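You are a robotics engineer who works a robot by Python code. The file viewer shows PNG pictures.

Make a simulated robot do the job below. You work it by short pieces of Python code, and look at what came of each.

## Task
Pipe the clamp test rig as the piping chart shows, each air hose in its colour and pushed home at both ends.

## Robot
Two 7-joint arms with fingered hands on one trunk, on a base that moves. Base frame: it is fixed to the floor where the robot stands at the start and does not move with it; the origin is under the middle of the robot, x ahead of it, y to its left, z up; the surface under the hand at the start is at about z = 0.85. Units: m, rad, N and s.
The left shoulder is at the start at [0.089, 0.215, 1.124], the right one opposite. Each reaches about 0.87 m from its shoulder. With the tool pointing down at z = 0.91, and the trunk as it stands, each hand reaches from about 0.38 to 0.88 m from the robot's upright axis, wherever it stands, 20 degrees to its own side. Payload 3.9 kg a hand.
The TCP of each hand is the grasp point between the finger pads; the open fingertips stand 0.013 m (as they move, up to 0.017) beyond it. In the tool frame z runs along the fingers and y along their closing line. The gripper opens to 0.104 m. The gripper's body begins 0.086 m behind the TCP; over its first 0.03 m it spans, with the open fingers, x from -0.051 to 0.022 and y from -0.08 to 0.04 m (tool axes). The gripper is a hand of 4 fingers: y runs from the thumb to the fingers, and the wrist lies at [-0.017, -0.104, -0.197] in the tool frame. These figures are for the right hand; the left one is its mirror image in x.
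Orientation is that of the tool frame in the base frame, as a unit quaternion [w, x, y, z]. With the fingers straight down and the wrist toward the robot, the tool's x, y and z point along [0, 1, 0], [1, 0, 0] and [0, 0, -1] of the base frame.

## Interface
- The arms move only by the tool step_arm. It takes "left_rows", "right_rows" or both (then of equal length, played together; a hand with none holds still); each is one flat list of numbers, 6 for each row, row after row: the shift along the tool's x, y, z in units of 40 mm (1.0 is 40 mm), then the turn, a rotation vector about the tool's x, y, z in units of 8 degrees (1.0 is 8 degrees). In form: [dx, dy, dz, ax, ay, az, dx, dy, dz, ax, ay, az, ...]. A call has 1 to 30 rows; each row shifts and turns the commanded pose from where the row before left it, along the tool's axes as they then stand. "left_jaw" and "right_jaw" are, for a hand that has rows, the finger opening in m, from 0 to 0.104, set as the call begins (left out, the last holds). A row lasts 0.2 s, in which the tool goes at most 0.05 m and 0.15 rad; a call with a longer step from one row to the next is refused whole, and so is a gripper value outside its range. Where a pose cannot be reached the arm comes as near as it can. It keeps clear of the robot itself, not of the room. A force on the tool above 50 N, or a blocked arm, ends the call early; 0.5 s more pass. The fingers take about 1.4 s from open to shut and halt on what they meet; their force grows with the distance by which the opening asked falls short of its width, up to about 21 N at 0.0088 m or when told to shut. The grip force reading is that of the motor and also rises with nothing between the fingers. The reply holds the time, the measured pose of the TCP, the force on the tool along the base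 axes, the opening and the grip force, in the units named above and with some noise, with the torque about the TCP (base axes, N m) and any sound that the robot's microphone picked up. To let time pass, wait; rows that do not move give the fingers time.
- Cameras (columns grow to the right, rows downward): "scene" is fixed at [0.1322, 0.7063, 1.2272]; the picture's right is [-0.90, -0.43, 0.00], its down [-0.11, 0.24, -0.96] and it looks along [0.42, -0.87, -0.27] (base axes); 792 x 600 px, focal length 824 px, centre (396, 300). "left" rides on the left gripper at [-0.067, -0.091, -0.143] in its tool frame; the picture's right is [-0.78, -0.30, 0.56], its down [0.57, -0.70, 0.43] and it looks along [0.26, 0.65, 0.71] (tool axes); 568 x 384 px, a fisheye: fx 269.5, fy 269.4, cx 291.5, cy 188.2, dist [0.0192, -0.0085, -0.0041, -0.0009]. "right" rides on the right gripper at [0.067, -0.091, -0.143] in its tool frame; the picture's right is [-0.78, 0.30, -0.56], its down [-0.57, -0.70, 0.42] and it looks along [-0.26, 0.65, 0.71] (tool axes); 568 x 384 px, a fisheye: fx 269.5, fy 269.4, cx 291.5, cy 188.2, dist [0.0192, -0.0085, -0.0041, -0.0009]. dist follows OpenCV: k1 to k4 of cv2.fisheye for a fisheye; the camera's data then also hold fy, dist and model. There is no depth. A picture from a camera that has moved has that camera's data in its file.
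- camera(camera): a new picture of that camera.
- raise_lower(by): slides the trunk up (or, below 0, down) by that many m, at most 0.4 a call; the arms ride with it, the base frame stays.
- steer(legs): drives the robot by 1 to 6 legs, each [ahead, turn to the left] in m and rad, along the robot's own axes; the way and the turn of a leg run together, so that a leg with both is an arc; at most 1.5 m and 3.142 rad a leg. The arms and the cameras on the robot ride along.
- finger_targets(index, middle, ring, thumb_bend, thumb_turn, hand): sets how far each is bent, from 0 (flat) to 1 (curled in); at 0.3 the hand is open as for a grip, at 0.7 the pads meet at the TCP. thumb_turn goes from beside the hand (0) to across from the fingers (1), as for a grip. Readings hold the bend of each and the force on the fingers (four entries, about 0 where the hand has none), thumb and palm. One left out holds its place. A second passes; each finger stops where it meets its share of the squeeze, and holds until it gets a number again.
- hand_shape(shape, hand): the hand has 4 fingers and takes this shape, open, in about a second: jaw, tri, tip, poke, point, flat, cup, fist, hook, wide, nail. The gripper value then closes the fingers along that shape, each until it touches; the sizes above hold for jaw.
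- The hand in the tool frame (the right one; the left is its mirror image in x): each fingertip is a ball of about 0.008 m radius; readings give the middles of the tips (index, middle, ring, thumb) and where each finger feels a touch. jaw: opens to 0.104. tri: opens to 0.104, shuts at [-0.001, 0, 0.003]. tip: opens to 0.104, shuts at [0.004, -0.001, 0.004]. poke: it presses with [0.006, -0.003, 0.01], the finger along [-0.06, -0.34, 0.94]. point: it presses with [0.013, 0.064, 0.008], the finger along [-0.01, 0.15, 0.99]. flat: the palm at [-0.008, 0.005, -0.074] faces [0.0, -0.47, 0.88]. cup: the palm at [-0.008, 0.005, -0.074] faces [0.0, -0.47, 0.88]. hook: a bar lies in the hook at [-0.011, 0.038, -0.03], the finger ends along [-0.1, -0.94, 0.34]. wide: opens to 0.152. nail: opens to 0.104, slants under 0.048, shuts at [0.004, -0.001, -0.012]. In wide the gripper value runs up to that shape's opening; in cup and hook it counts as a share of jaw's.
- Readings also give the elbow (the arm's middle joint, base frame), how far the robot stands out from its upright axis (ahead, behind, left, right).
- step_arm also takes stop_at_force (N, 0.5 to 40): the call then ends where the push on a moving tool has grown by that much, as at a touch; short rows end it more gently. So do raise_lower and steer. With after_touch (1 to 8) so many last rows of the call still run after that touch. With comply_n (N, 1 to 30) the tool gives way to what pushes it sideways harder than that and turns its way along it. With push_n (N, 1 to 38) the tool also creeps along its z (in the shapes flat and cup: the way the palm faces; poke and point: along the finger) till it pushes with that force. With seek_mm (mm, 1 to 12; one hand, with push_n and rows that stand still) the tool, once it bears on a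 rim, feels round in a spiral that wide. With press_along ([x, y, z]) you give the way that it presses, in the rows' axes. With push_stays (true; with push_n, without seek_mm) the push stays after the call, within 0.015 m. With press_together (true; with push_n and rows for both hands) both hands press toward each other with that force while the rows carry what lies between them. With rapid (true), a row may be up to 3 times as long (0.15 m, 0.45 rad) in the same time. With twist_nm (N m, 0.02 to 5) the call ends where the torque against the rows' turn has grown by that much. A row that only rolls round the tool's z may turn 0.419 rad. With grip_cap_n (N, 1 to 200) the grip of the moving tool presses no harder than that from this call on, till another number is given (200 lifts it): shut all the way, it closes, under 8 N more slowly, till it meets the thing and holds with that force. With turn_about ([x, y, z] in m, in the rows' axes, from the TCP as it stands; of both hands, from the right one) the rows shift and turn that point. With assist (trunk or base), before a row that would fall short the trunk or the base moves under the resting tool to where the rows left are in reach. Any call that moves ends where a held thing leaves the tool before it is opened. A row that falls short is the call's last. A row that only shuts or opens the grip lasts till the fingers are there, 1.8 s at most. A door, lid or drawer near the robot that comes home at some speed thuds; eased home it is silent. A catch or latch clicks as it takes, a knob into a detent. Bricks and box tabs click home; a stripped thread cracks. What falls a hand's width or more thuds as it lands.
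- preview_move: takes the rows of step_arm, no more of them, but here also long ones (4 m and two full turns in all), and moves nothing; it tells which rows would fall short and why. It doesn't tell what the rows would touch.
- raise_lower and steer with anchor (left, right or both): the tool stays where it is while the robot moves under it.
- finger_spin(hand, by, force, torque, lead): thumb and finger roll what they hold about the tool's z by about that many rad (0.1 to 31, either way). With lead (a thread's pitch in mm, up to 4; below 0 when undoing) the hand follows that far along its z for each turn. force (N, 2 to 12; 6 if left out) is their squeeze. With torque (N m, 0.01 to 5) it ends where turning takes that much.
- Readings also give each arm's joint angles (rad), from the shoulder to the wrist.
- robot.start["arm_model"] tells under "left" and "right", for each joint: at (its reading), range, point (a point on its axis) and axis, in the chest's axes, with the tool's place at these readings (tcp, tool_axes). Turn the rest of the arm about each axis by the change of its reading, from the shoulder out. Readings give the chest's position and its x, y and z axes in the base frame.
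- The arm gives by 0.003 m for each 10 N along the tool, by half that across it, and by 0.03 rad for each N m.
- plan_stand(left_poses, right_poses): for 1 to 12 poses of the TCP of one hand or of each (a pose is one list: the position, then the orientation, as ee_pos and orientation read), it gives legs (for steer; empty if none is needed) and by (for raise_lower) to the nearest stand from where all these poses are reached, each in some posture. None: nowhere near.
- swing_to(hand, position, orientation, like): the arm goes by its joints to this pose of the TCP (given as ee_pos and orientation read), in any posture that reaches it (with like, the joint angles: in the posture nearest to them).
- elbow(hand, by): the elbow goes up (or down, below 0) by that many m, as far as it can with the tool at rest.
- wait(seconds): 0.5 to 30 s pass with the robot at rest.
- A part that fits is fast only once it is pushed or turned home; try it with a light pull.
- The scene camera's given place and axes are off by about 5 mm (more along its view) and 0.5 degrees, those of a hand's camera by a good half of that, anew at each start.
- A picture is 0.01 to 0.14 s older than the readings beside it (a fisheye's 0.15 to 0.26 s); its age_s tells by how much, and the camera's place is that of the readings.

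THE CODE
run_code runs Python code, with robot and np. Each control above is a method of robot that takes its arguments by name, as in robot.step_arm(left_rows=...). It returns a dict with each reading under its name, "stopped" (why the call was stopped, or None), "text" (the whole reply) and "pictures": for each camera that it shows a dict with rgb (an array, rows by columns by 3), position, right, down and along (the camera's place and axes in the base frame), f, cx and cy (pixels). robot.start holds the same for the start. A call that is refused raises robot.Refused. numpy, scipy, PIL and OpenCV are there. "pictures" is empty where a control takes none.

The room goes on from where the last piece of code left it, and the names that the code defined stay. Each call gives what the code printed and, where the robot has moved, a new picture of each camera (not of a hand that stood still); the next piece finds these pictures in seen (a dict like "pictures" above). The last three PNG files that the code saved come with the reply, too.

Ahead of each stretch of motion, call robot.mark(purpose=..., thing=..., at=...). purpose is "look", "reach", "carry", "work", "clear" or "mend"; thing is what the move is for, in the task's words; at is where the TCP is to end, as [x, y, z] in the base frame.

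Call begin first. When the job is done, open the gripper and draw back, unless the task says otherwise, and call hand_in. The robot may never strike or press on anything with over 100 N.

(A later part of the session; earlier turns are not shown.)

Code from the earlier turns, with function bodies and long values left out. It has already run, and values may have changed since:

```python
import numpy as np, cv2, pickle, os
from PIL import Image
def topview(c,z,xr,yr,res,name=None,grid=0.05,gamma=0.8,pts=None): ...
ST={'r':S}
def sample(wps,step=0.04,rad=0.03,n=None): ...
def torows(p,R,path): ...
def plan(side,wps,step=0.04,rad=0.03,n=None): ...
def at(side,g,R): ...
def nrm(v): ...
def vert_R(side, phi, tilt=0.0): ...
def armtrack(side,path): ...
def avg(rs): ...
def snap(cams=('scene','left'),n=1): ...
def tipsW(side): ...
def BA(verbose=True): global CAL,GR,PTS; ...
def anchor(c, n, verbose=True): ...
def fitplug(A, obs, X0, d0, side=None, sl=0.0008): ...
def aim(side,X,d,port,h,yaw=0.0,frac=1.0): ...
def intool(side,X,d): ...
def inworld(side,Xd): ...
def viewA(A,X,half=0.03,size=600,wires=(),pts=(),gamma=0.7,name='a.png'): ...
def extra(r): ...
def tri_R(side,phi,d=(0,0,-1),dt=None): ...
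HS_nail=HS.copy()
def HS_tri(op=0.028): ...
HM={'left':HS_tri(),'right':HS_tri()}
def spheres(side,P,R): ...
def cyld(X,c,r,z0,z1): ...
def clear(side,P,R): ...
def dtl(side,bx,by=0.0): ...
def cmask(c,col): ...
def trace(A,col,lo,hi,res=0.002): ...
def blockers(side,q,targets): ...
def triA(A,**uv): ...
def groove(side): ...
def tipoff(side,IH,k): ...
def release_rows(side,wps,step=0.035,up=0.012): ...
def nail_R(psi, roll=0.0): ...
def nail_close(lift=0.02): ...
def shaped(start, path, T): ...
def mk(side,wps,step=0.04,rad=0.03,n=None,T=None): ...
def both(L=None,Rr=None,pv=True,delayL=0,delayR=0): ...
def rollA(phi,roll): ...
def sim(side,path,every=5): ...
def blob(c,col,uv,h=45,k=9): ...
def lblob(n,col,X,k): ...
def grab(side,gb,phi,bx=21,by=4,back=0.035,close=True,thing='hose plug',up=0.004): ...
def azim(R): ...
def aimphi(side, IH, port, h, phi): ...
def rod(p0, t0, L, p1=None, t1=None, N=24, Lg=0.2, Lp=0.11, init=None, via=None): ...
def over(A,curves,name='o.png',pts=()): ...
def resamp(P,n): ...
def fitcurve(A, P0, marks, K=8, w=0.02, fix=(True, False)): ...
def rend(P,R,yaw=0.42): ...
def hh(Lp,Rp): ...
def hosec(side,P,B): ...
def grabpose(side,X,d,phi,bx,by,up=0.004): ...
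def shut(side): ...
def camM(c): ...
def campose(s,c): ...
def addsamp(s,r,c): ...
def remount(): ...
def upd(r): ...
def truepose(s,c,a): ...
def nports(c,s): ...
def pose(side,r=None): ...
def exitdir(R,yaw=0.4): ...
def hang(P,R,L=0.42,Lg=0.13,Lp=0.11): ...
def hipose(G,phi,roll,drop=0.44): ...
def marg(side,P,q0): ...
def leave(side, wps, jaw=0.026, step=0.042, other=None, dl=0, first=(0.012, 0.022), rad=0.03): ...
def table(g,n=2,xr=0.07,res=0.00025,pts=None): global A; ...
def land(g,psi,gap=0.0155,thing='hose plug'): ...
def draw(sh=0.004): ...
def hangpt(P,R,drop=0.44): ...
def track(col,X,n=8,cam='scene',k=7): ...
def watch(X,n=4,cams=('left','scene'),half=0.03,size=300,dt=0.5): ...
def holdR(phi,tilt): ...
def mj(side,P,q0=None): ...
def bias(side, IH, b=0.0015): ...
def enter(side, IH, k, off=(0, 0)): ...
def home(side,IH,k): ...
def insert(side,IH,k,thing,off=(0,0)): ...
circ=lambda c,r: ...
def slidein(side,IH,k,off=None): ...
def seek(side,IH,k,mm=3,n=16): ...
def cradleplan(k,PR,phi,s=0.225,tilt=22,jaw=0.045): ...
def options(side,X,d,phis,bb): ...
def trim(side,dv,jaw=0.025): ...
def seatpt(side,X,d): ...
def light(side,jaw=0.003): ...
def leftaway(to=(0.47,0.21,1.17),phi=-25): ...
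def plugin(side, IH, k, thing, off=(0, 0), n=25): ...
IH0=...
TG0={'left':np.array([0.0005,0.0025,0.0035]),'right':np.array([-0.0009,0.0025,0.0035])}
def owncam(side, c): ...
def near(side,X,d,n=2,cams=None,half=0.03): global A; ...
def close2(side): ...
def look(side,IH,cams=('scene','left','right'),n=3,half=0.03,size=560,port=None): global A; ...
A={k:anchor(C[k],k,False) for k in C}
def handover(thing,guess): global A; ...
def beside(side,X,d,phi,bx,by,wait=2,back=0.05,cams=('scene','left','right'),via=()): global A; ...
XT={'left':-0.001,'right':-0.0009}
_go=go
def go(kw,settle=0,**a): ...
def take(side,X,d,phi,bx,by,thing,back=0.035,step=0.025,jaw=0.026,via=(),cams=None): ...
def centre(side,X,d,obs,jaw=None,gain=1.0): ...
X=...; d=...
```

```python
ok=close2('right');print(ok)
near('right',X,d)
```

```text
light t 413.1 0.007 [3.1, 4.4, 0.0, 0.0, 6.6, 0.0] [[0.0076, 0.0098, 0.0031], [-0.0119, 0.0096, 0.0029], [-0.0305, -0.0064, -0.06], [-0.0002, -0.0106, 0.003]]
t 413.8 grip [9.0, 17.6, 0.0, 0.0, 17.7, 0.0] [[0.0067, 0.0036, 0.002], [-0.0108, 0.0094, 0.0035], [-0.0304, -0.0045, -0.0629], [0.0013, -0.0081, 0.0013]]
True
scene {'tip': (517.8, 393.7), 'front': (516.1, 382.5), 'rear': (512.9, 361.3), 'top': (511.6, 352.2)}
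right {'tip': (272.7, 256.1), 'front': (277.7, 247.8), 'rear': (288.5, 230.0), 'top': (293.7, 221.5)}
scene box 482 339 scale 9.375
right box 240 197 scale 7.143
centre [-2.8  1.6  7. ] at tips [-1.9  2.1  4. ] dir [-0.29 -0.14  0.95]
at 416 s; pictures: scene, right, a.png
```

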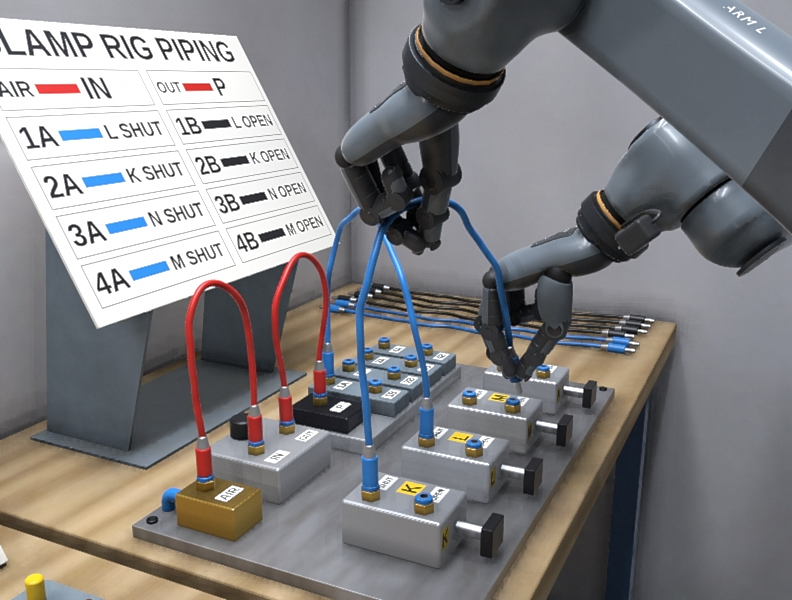

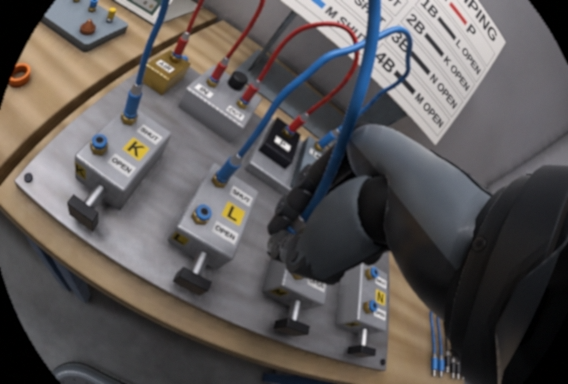

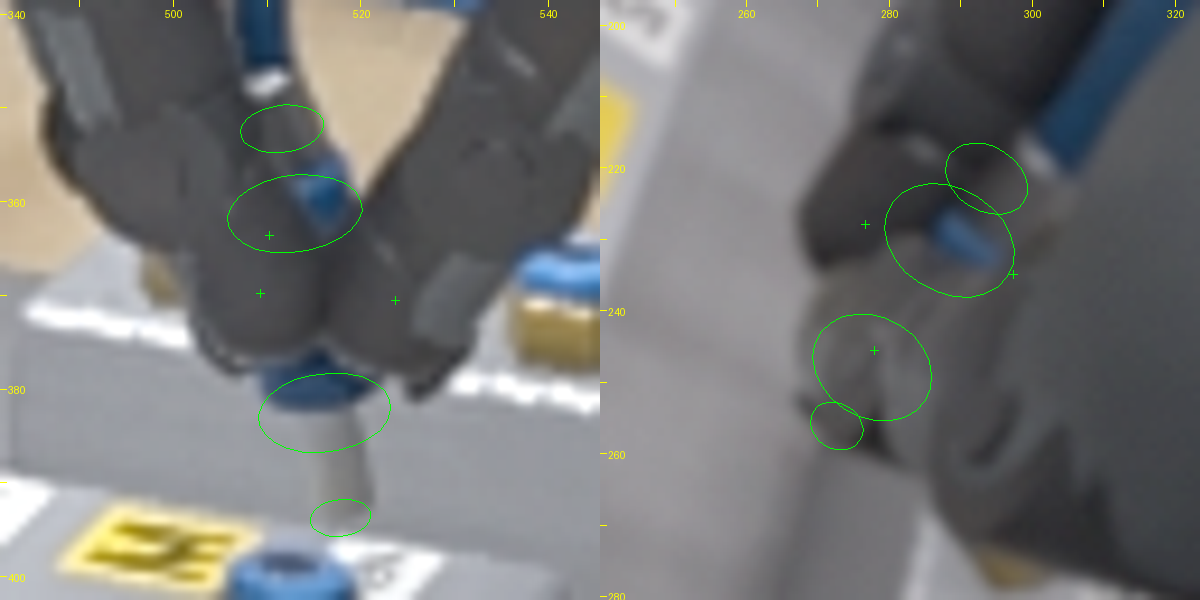

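```python
r=upd(robot.wait(seconds=0.5));print(r['right_finger forces'],r['right_fingertips'],r['right_touch'])
IHR=(np.array([-0.005,0.002,0.003]),nrm([-0.2,-0.17,0.96]))
X,d=look('right',IHR)
```

```text
[8.9, 18.7, 0.1, 0.0, 18.3, 0.0] [[0.0067, 0.0036, 0.002], [-0.0119, 0.011, 0.0037], [-0.0303, -0.0044, -0.0641], [0.0015, -0.0058, 0.0007]] [[0.0031, 0.0056, 0.0059], [-0.0075, 0.0084, 0.0035], None, [0.0005, -0.0007, 0.0015]]
scene {'tip': (518.7, 390.5), 'front': (517.1, 378.5), 'rear': (514.1, 355.8), 'top': (512.8, 346.2)} port 
left {'tip': (426.3, 277.0), 'front': (426.0, 274.1), 'rear': (425.6, 268.1), 'top': (425.4, 265.3)} port 
right {'tip': (274.8, 255.5), 'front': (281.6, 247.3), 'rear': (296.0, 229.8), 'top': (302.8, 221.4)} port 
scene box 484 342 scale 8.75
left box 401 249 scale 11.667
right box 242 203 scale 6.829
at 423 s; pictures: scene, a.png
```

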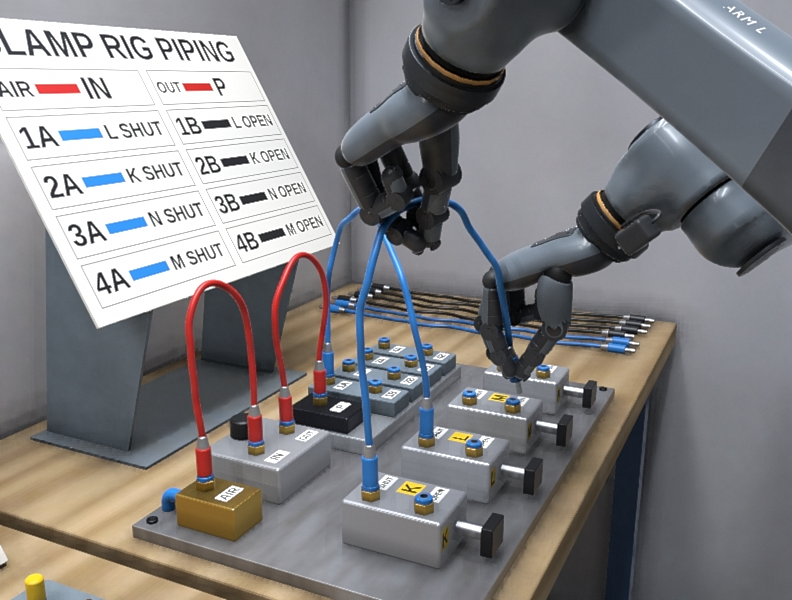

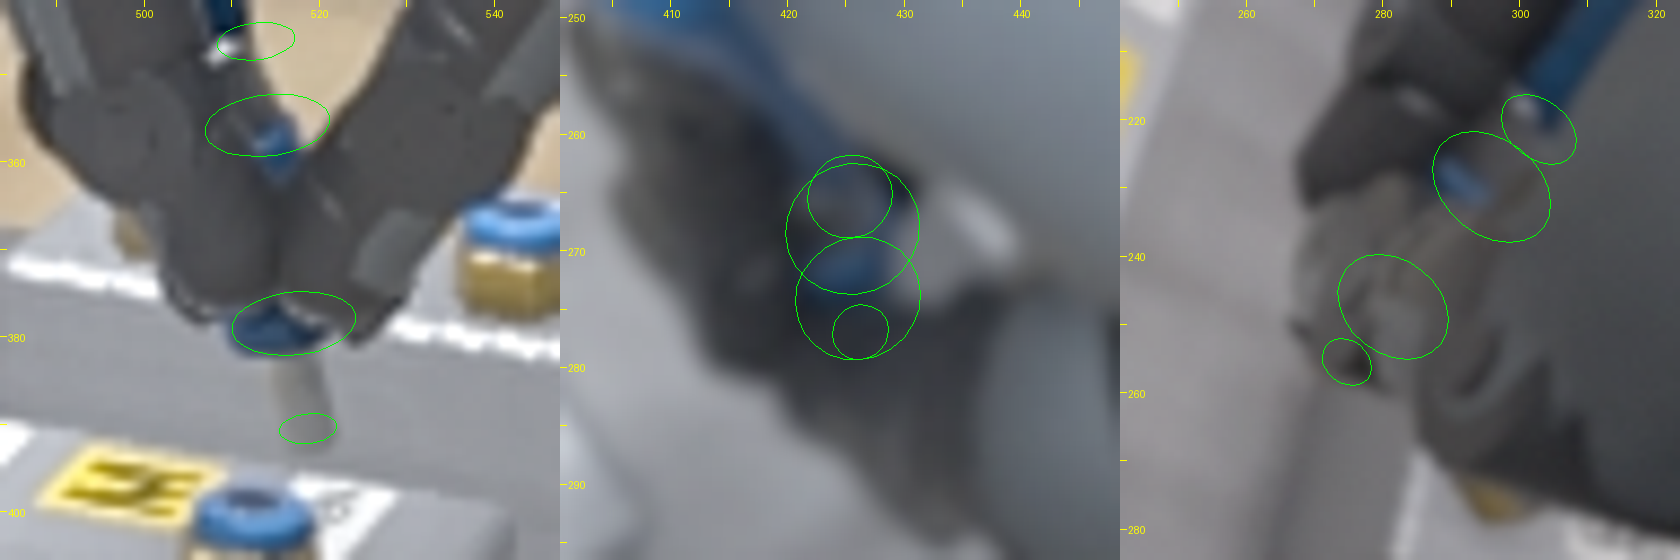

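```python
X,d=fitplug(A,[('scene','tip',(518.8,391.5),.6),('scene','front',(515.7,379.2),.6),('scene','top',(508.7,346.5),.6),('right','top',(302,219),.7),('right','rear',(294.5,227.5),1.2),('left','top',(424.8,265),1.2)],X,d,side='right',sl=0.004)
IHR=intool('right',X,d);SKIP={'A2'}
L_=leftaway(to=(0.38,0.24,1.19),phi=-25)
Pg=aimphi('right',IHR,PTS['A2'],0.004,12)
R_=mk('right',[aimphi('right',IHR,(0.40,-0.075,0.91),0.075,0),aimphi('right',IHR,PTS['A2']+[-0.03,-0.012,0],0.045,10),Pg],step=0.032,rad=0.04)
kw=both(L_,R_,delayL=4,delayR=2);sim('left',L_)
robot.mark(purpose='carry',thing='second blue hose to 2A',at=[float(v) for v in Pg[0]])
r=go(kw,settle=3,left_jaw=0.045)
X,d=look('right',IHR,port='A2')
```

```text
res [-0.4  0.   0.7  0.3  1.4  0.7  0.2 -1.   0.6 -0.1 -1.2 -0.9 -0.7  0.5  0.  -0.1  0. ]
in tool: centre [-4.3  3.3  4. ] dir [-0.197 -0.234  0.952]
centre [0.3396 0.0169 0.968 ] dir [-0.157 -0.211 -0.965] tip [0.3357 0.0116 0.9439]
rows 14 hand-hand (0.086, 0, 12, 17)
  left {} q [ 0.16  0.64  0.1   2.22  1.05 -1.61  0.18] elbow [0.03 0.39 1.18]
  right {} q [ 0.65  0.55 -1.08  1.21  0.2  -0.4   1.14] elbow [ 0.15 -0.33  1.21]
  n 7 margin 0.25 row 2 joint 4 end q [ 0.16  0.64  0.1   2.22  1.05 -1.61  0.18] elbow [0.03 0.39 1.18]
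left t 431.2  [0.3804 0.2399 1.1905] F [0.0, 0.2, 0.0] ff [0.0, 0.0, 0.0, 0.0, 0.0] 
right t 431.2  [ 0.5614 -0.0772  0.9428] F [-1.2, 0.3, 0.9] ff [9.4, 19.6, 0.1, 0.0, 18.4] 
scene {'tip': (347.1, 356.4), 'front': (347.1, 345.6), 'rear': (347.1, 325.6), 'top': (347.1, 317.1)} port [348.1 359.5]
left {'tip': (378.8, 133.8), 'front': (378.3, 129.6), 'rear': (377.1, 121.6), 'top': (376.6, 118.1)} port [379.5 134.8]
right {'tip': (273.4, 255.5), 'front': (280.5, 246.4), 'rear': (295.2, 227.3), 'top': (302.1, 218.2)} port [272.4 259.5]
scene box 321 316 scale 10.769
left box 365 115 scale 21.538
right box 241 202 scale 6.829
tip off [0.5 1.3 4.1] [[0.0067, 0.0036, 0.002], [-0.0119, 0.011, 0.0037], [-0.0303, -0.0044, -0.0641], [0.0037, -0.0058, 0.0011]]
at 433 s; pictures: scene, right, left, a.png
```

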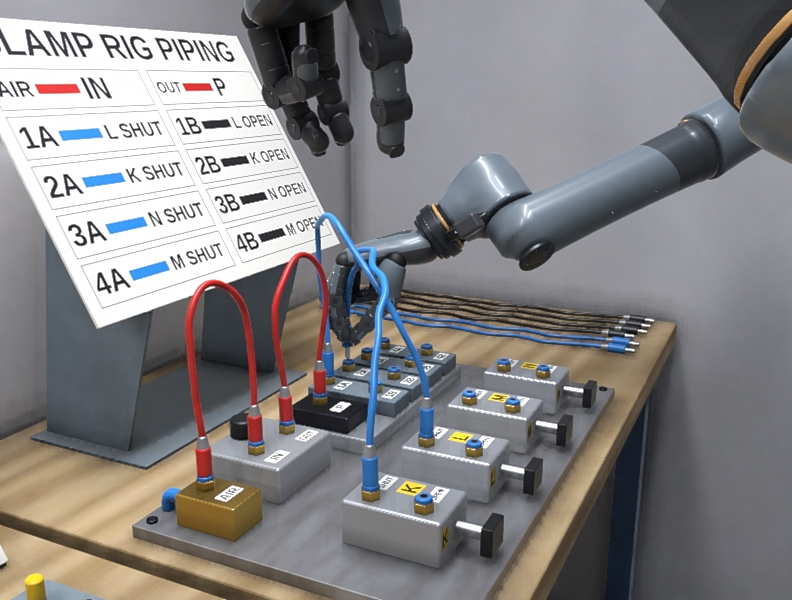

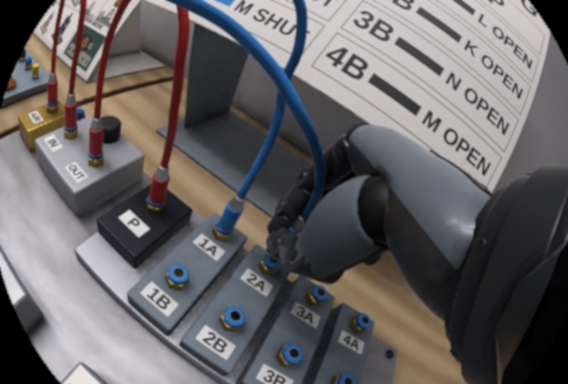

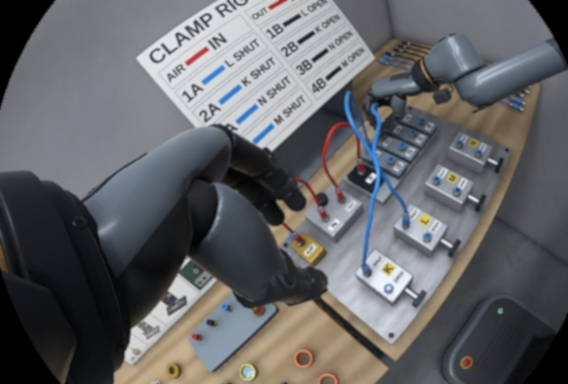

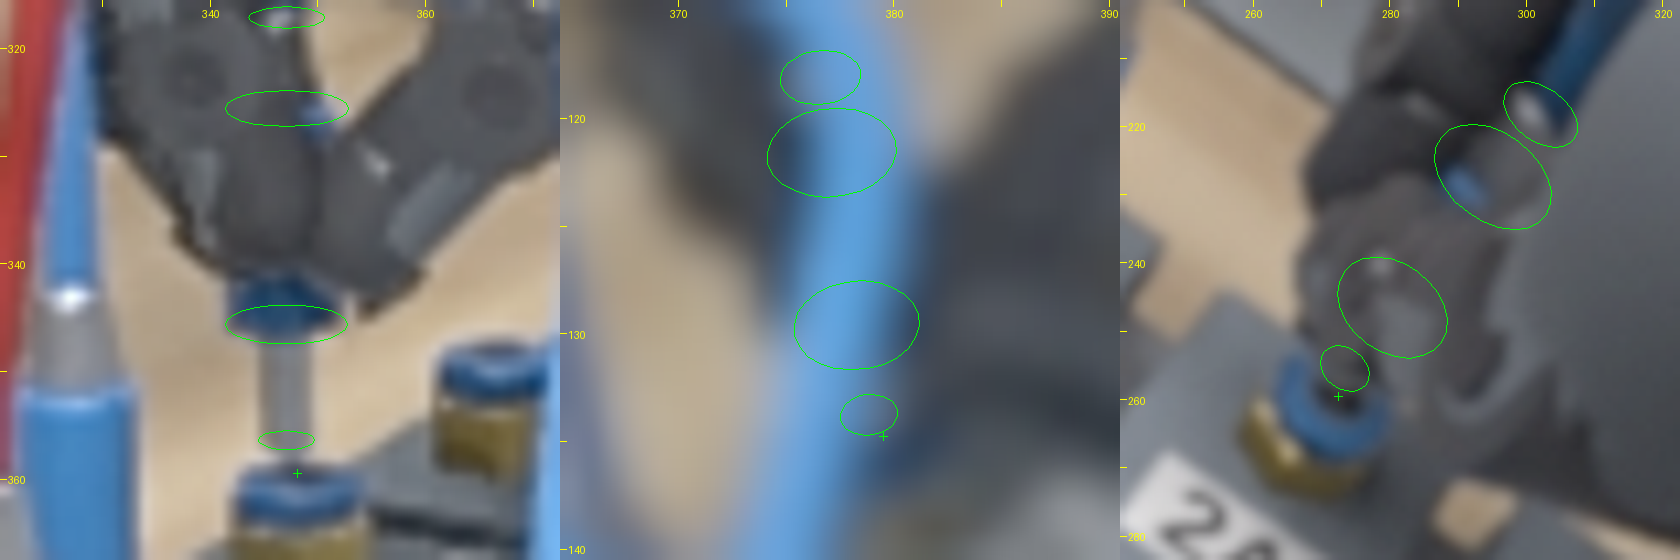

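```python
h=plugin('right',IHR,'A2','second blue hose into 2A',(0.0003,0.002))
X,d=look('right',IHR,cams=('scene','right'),port='A2')
```

```text
seek t 438.0 stopped in row 1 (right hand): it sank and bears again, or is held from two sides; the commanded pose is now the measured one [  1.3  -1.4 -15.2] [-5.4, 0.9, 5.2] snap [  0.4   0.1 -18. ]
['the right tool went since the first touch: [-0.001, 0.0013, -0.0114]']
[11.9, 19.9, 0.0, 0.0, 23.8, 0.0]
seat [array([-0.0036,  0.0042,  0.002 ]), array([-0.1471, -0.2785,  0.9491])]
scene {'tip': (347.8, 371.4), 'front': (348.1, 361.0), 'rear': (348.5, 341.6), 'top': (348.7, 333.5)} port [348.1 359.5]
right {'tip': (273.4, 255.5), 'front': (280.4, 246.4), 'rear': (295.2, 227.3), 'top': (302.1, 218.2)} port [280.6 244.5]
scene box 323 332 scale 11.2
right box 241 202 scale 6.829
tip off [  1.3  -1.4 -15.2] [[0.0067, 0.0033, 0.0013], [-0.0112, 0.012, 0.0042], [-0.0303, -0.0044, -0.0641], [0.0033, -0.0056, -0.0002]]
at 438 s; pictures: scene, right, a.png
```

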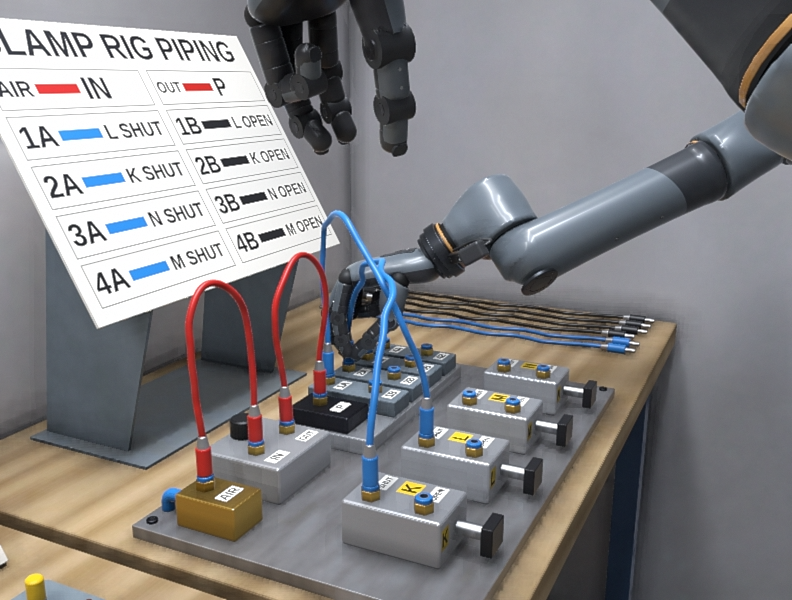

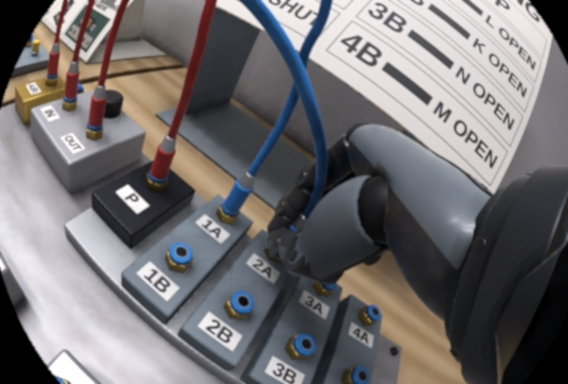

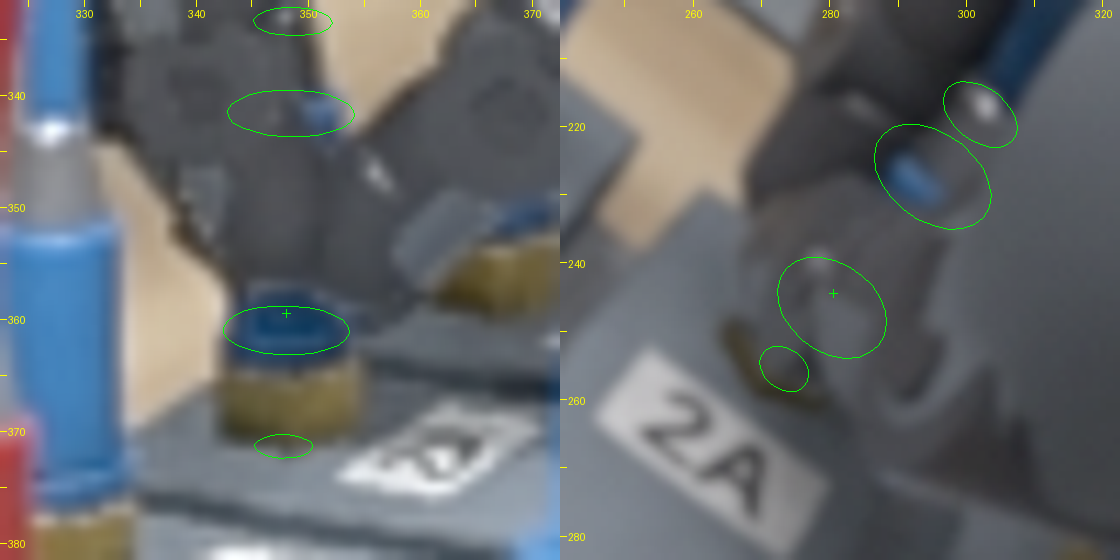

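```python
SKIP={'A2'};Rc=vert_R('right',np.radians(-90));c0=np.array([0.326,-0.460,0.866]);p,R=pose('right')
hov=(c0+[0,0,0.04],Rc)
kw=leave('right',[(p+[-0.005,-0.06,0.055],R),((0.42,-0.34,0.98),vert_R('right',np.radians(-55))),hov])
robot.mark(purpose='reach',thing='two blue hoses in front of the black ones',at=[float(v) for v in c0])
r=go(kw,settle=2,right_jaw=0.018);print(r['right_fingertips'],r['right_joint angles'],r['right_elbow'])
table(np.array([0.335,-0.47,0.857]),pts=tipsW('right')[[0,1,3]])
```

```text
rows 21 hand-hand (0.293, 0, 0, 22)
  right {'blocks': (0.008, 0, 12), 'ports': (0.008, 0, 13)} q [ 0.02  0.8  -0.5   1.62  0.14 -1.57  2.07] elbow [-0.02 -0.42  1.19]
right t 442.6  [ 0.3247 -0.46    0.9072] F [0.0, -0.5, 0.0] ff [0.1, 0.2, 0.0, 0.0, 0.0] 
[[0.0083, 0.0172, 0.0039], [-0.0111, 0.0161, 0.0042], [-0.0296, -0.0063, -0.0538], [0.0002, -0.0173, 0.0034]] [0.023, 0.815, -0.513, 1.634, 0.166, -1.574, 2.079] [-0.0149, -0.4218, 1.1925]
at 443 s; pictures: scene, right, a.png
```

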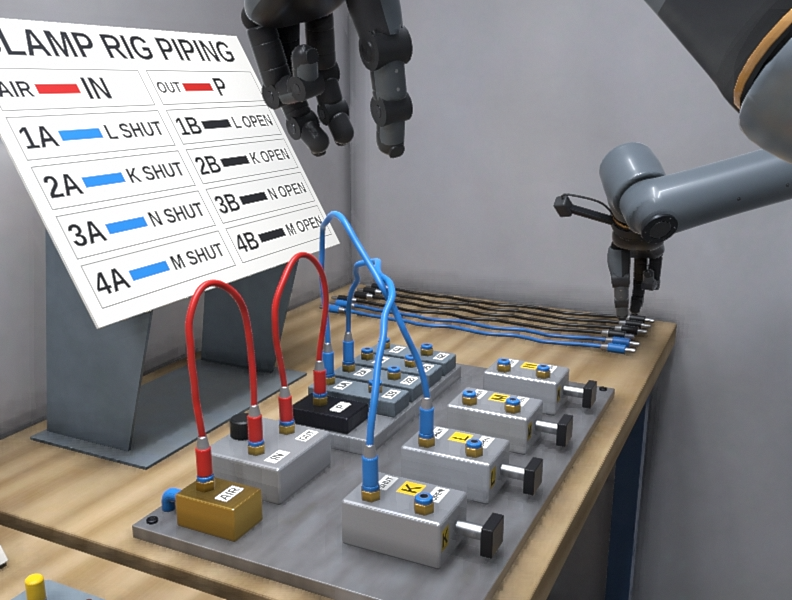

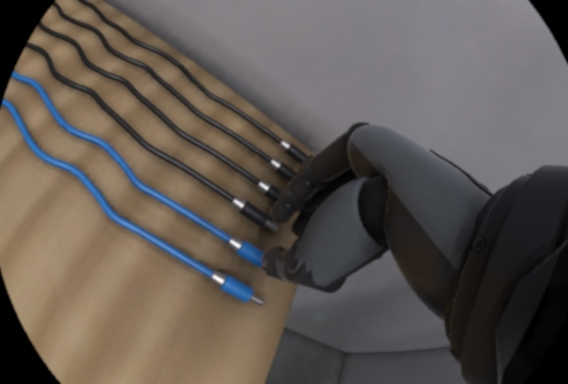

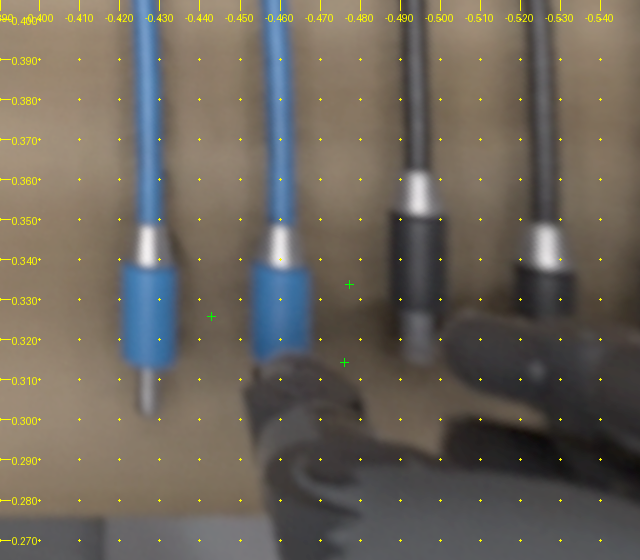

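```python
p,R=pose('right');c0=np.array([0.328,-0.4602,0.866])
robot.mark(purpose='work',thing='two blue hoses in front of the black ones',at=[0.337,-0.396,0.866])
path=[(c0+[0,0,0.028],Rc),(c0+[0,0,0.014],Rc),(c0+[0,0,0.004],Rc),(c0,Rc)]+[(c0+np.array([0.009,0.064,0])*f,Rc) for f in (0.06,0.2,0.38,0.56,0.74,0.9,1.0,1.0)]+[(c0+[0.009,0.062,0.012],Rc),(c0+[0.009,0.061,0.032],Rc)]
r=upd(robot.step_arm(right_rows=torows(p,R,path)));print(r['stopped'],r['right_force'])
g=np.array([0.339,-0.4945,0.857]);hov=at('right',g+[0,0.0185,0.05],nail_R(np.pi))
robot.mark(purpose='reach',thing='first black hose, near plug',at=[float(v) for v in hov[0]])
r=upd(robot.step_arm(right_rows=plan('right',[hov],step=0.035)))
r=upd(robot.hand_shape(shape='nail',hand='right'));HM['right']=HS_nail;print(r['right_elbow'])
def table(g,n=2,xr=0.07,res=0.00025,pts=None,yl=0.08,yr=0.08):
    global A
    C=snap(('right',),n);A={'right':owncam('right',C['right'])}
    topview(A['right'],0.857,(g[0]-xr,g[0]+xr),(g[1]-yr,g[1]+yl),res,'a.png',grid=0.01,pts=pts,gamma=0.7)
table(g,pts=[g],yl=0.16,yr=0.06)
```

```text
None [-0.3, 1.3, -0.2]
[0.0118, -0.4001, 1.179]
at 448 s; pictures: scene, right, a.png
```

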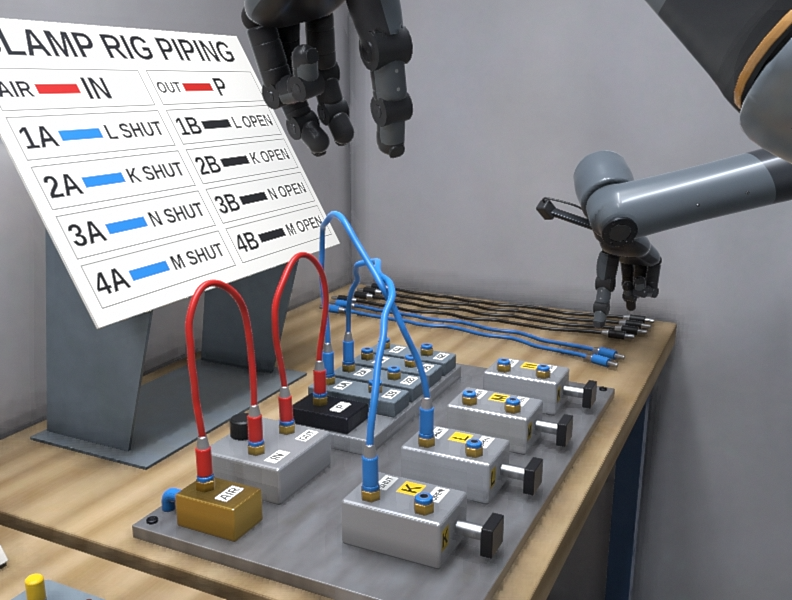

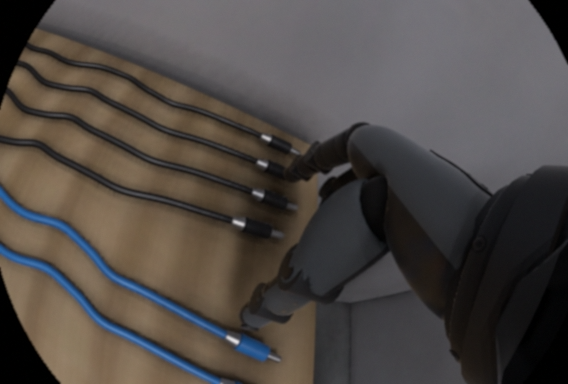

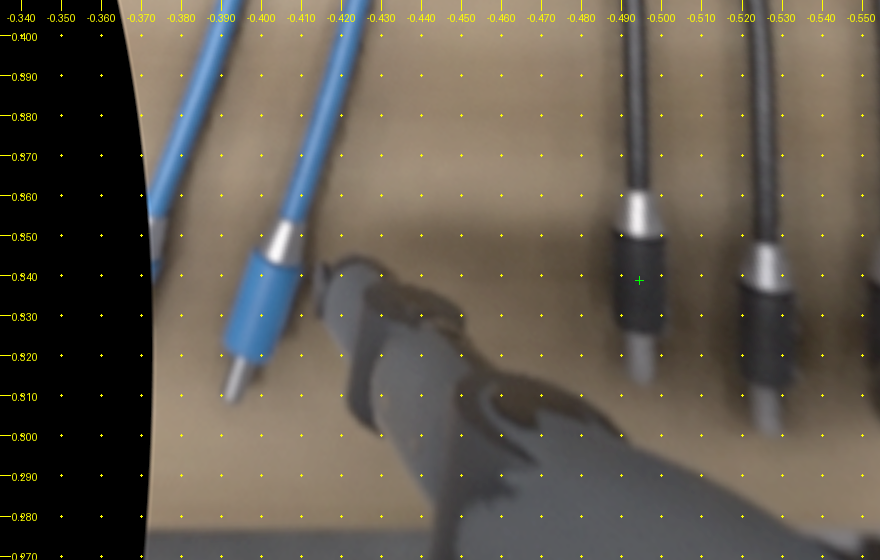

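```python
g=np.array([0.3385,-0.4945,0.857])
land(g,np.radians(180),gap=0.0143,thing='first black hose, near plug')
draw(0.007)
table(g,pts=tipsW('right')[[0,3]],xr=0.05,yl=0.1,yr=0.06)
```

```text
land None [[ 0.3348 -0.5083  0.8617]
 [ 0.3454 -0.4423  0.8617]] [0.4, 1.1, 0.4] [0.9, 0.1, 0.1, 0.0, 0.0, 0.0]
draw stopped in row 7 ( 0.0132 [[ 0.3381 -0.4796  0.8582]
 [ 0.339  -0.4536  0.8582]] [0.3, 0.1, 0.6]
at 453 s; pictures: scene, right, a.png
```

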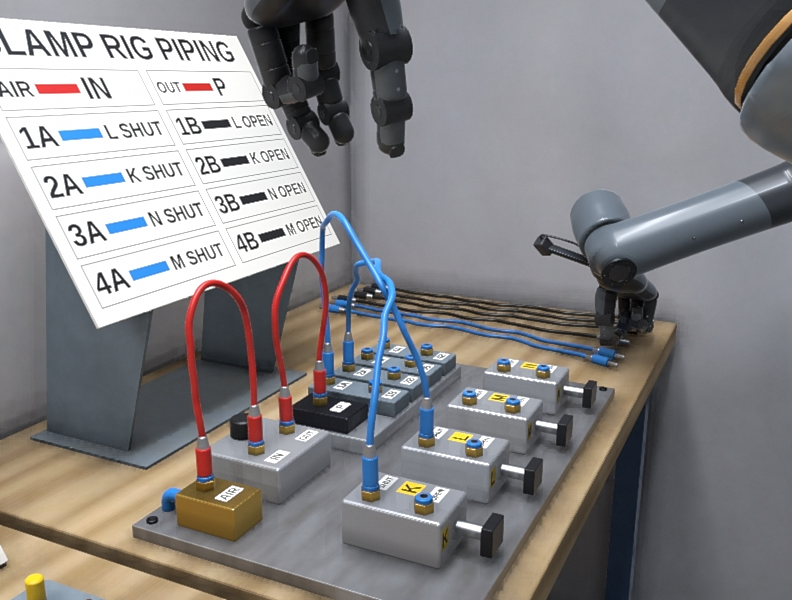

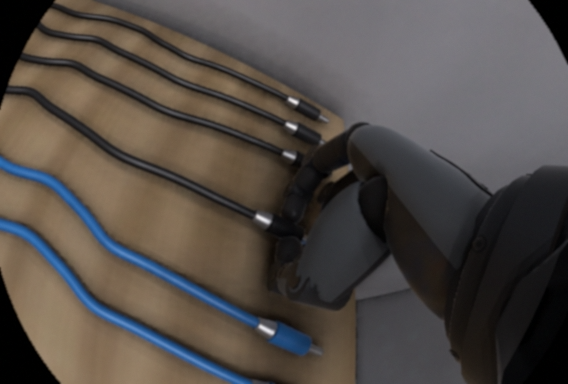

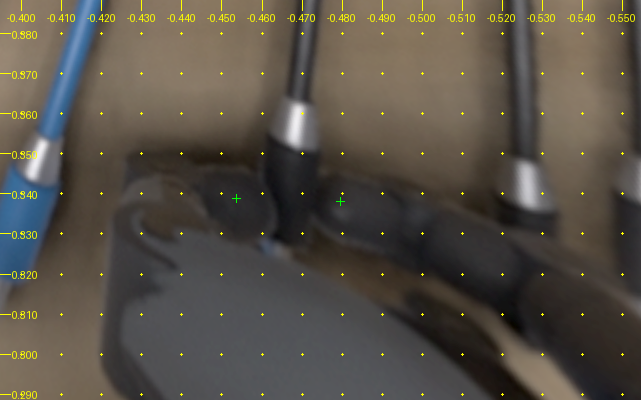

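```python
r=nail_close()
assert r['right_finger forces'][0]>2.5
def liftplan(W1,W2,step2=0.04):
    R1=mk('right',W1,step=0.047,rad=0.06);st=R1[-1]
    R2=shaped(st,sample([st]+[(np.array(a,float),b_) for a,b_ in W2],step2,0.06),6)
    sim('right',R1);sim('right',R1+R2);tr=armtrack('right',R1+R2)
    print('rows',len(R1),len(R2),'elbow y',round(min(a[1][1] for a in tr),3),'wrist y',round(min(a[2][1] for a in tr),3),'wall',min(clear('right',*a)['wall'][0] for a in R1+R2))
    print(np.round([hangpt(*a) for a in R2[::3]],3).tolist());return R1
G=np.array([0.328,0.012,0.99]);PH=hipose(G,52,15)
W1=[((0.40,-0.47,0.98),rollA(-85,0)),((0.51,-0.485,1.12),rollA(-30,0)),((0.60,-0.48,1.28),rollA(20,10))];W2=[((0.58,-0.44,1.42),rollA(45,15)),PH]
R1=liftplan(W1,W2)
HM['left']=HS_tri(0.028);SKIP=set()
Pg,Rg,ring=grabpose('left',G+[0.006,0.007,0],np.array([0,0,-1.]),12,17,8);pre=(Pg+0.07*nrm(ring*[1,1,0])+[0,0,0.01],Rg)
print(mj('left',pre),mj('left',(Pg,Rg)),mj('left',aimphi('left',IH0['left'],PTS['LO'],-0.014,25)))
```

```text
shut [4.8, 0.0, 0.0, 0.0, 4.6, 0.1] [0.4, 0.0, 3.3] [[ 0.3391 -0.4783  0.8563]
 [ 0.3386 -0.4529  0.8587]]
lift None [4.1, 0.0, 0.0, 0.1, 4.2, 0.0] 0.0074 [0.0081, 0.009, -0.0121] [-0.0007, -0.0156, -0.0129]
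  n 18 margin 0.38 row 2 joint 6 end q [ 0.92  1.09 -0.35  1.05  1.43 -1.16 -0.41] elbow [ 0.15 -0.44  1.37]
  n 40 margin 0.38 row 2 joint 6 end q [ 1.1   0.96 -0.5   2.12  1.37 -1.27  0.39] elbow [ 0.19 -0.4   1.38]
rows 18 22 elbow y -0.475 wrist y -0.548 wall 0.027
[[0.54, -0.402, 0.858], [0.525, -0.399, 0.895], [0.491, -0.367, 0.96], [0.449, -0.286, 0.991], [0.407, -0.182, 0.991], [0.365, -0.08, 0.991], [0.336, -0.009, 0.99], [0.328, 0.012, 0.99]]
(0.37, 4) (0.47, 2) (0.35, 2)
at 455 s; pictures: scene, right
```

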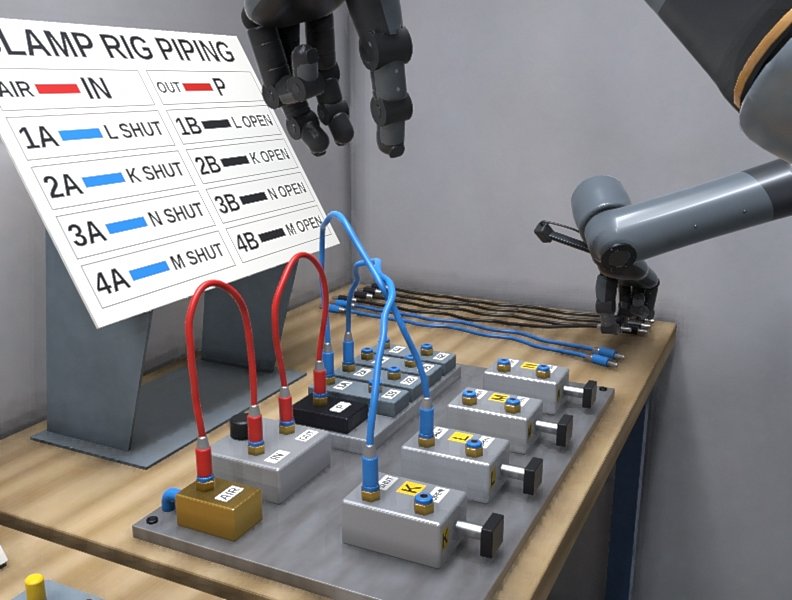

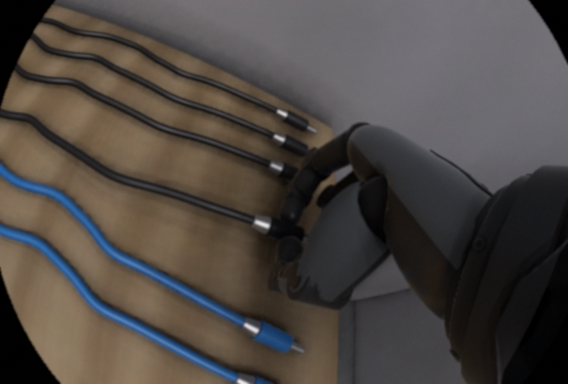

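```python
def lift(W1,W2,Lw,thing,G,col=None,step2=0.04):
    global A
    robot.mark(purpose='carry',thing=thing,at=[float(v) for v in W2[-1][0]])
    R1=mk('right',W1,step=0.047,rad=0.06);L_=mk('left',Lw,step=0.028,rad=0.04)
    r=go(both(L_,R1,delayL=max(0,len(R1)-len(L_))),right_jaw=0.0,left_jaw=0.028,grip_cap_n=8)
    assert r['right_finger forces'][0]>3
    r=go(both(None,mk('right',W2,step=step2,rad=0.06,T=6)))
    upd(robot.wait(seconds=3))
    C=snap(('scene','left'),3);A={k:anchor(C[k],k,False) for k in C};viewA(A,G+[0.005,0.007,0],0.04,600)
W1=[((0.40,-0.465,0.98),rollA(-85,0)),((0.51,-0.475,1.12),rollA(-30,0)),((0.60,-0.46,1.28),rollA(20,10))];W2=[((0.58,-0.42,1.42),rollA(45,15)),PH]
lift(W1,W2,[((0.32,0.17,1.12),vert_R('left',np.radians(0),np.radians(17))),pre],'first black hose',G)
```

```text
rows 18 hand-hand (0.466, 17, 22, 23)
  left {} q [-0.35  0.24 -0.65  2.15 -0.41 -0.99  0.96] elbow [-0.14  0.27  1.13]
  right {} q [ 0.89  1.1  -0.35  1.14  1.4  -1.14 -0.33] elbow [ 0.15 -0.44  1.36]
left t 459.4  [0.3195 0.0866 1.0057] F [-1.2, -0.2, 0.3] ff [0.0, 0.1, 0.1, 0.1, 0.0] 
right t 459.4  [ 0.5996 -0.4587  1.2801] F [-1.2, -0.9, 0.1] ff [7.3, 0.1, 0.0, 0.0, 7.1] 
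rows 22 hand-hand (0.315, 21, 22, 13)
  right {} q [ 1.09  0.94 -0.48  2.12  1.35 -1.29  0.38] elbow [ 0.19 -0.4   1.38]
right t 464.5  [ 0.4192 -0.0221  1.4181] F [-0.1, 0.0, -0.7] ff [7.8, 0.1, 0.1, 0.1, 7.5] 
scene box 478 303 scale 6.977
left box 335 157 scale 5.556
at 470 s; pictures: scene, right, left, a.png
```

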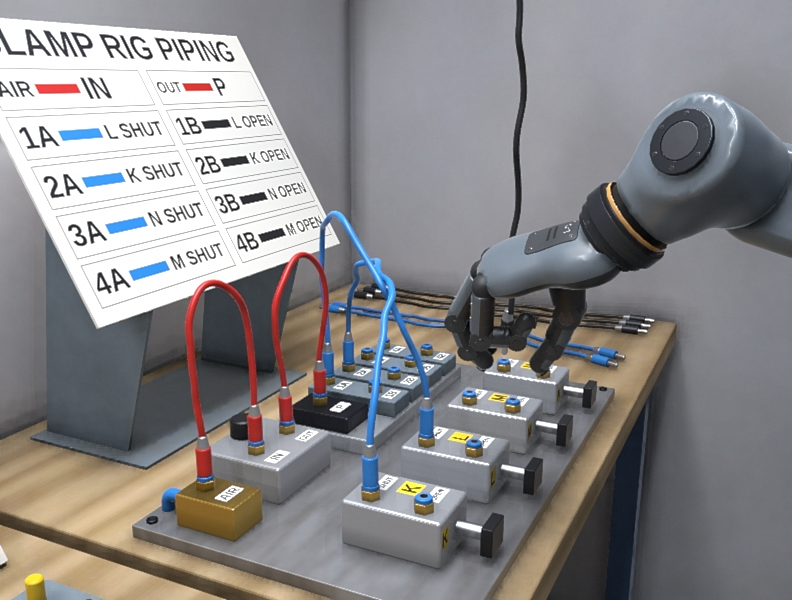

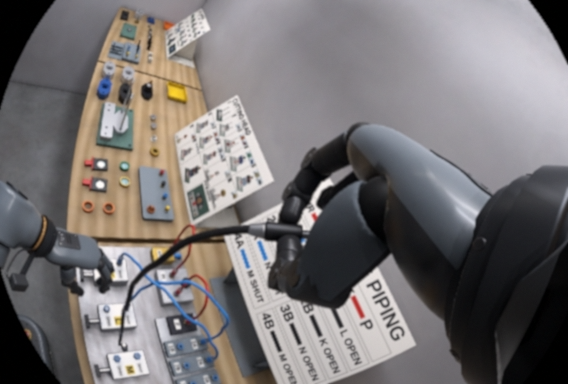

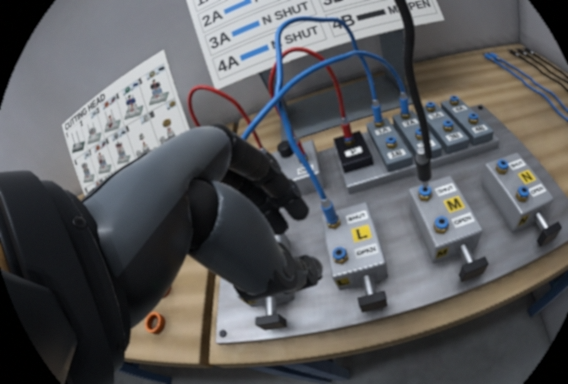

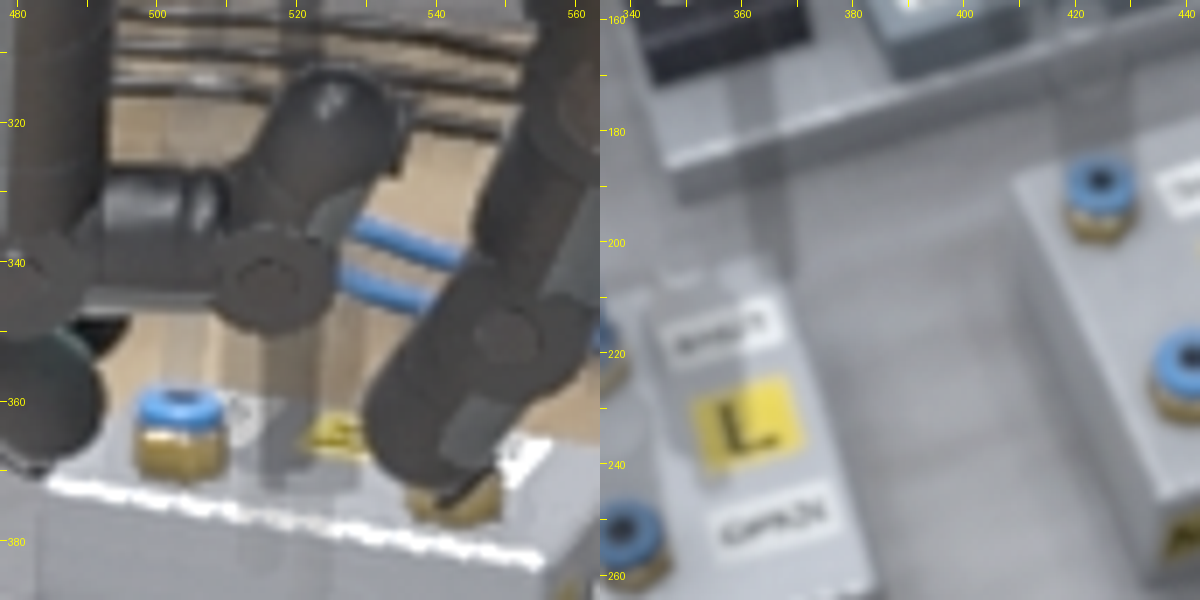

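```python
upd(robot.wait(seconds=12))
C=snap(('scene','left','right'),4);A={k:anchor(C[k],k,False) for k in C};viewA(A,G+[0.005,0.007,0],0.045,600)
```

```text
scene box 472 297 scale 6.122
left box 329 151 scale 5.0
right box 81 304 scale 14.286
at 489 s; pictures: scene, a.png
```

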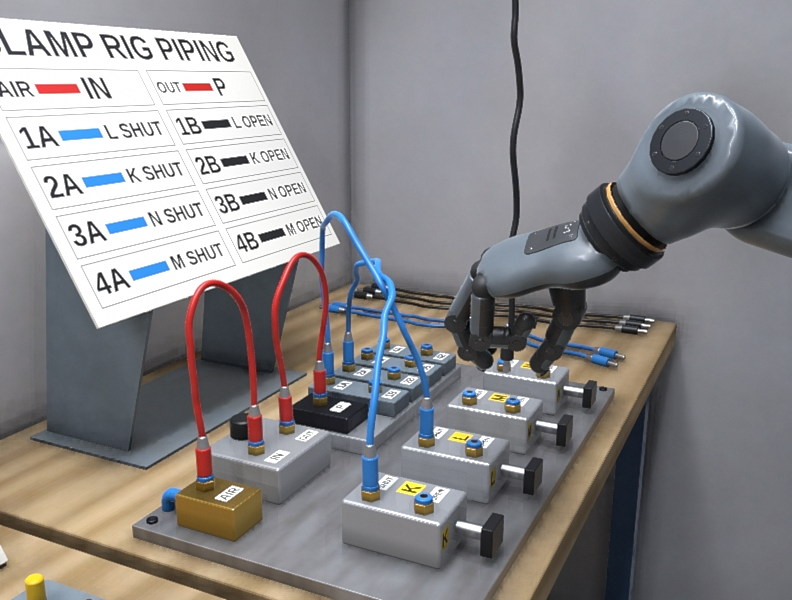

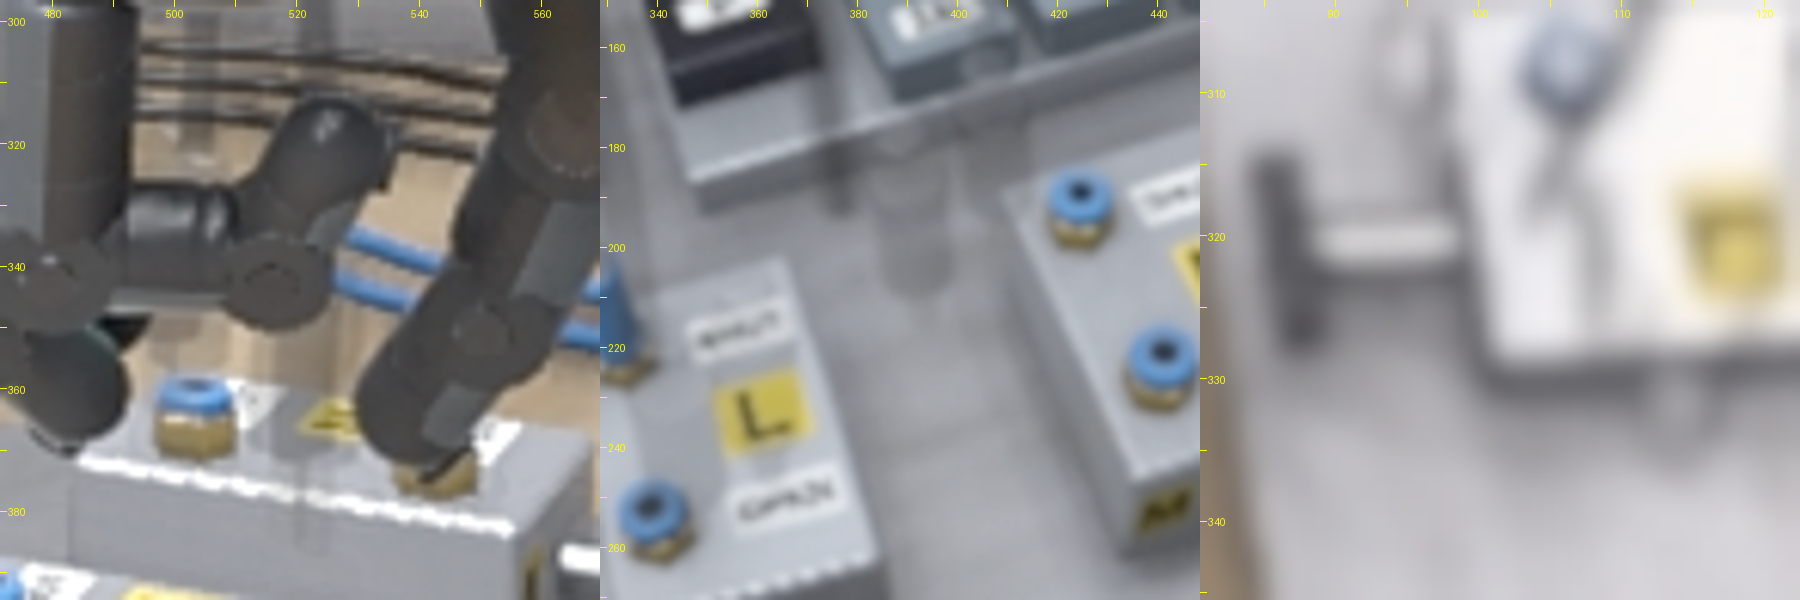

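```python
ims=[];ts=[]
for i in range(10):
    c=robot.camera(camera='left')['pictures']['left'];ims.append(Image.fromarray(c['rgb']).crop((300,100,480,290)).resize((360,380)))
W=Image.new('RGB',(1800,760))
for i,im in enumerate(ims): W.paste(im,(360*(i%5),380*(i//5)))
W.save('b.png');r=upd(robot.wait(seconds=0.5));print(r['t'],r['right_finger forces'],r['right_force'])
```

```text
495.7 [7.1, 0.1, 0.1, 0.0, 7.0, 0.0] [0.7, 0.2, -0.2]
at 496 s; pictures: scene, b.png
```

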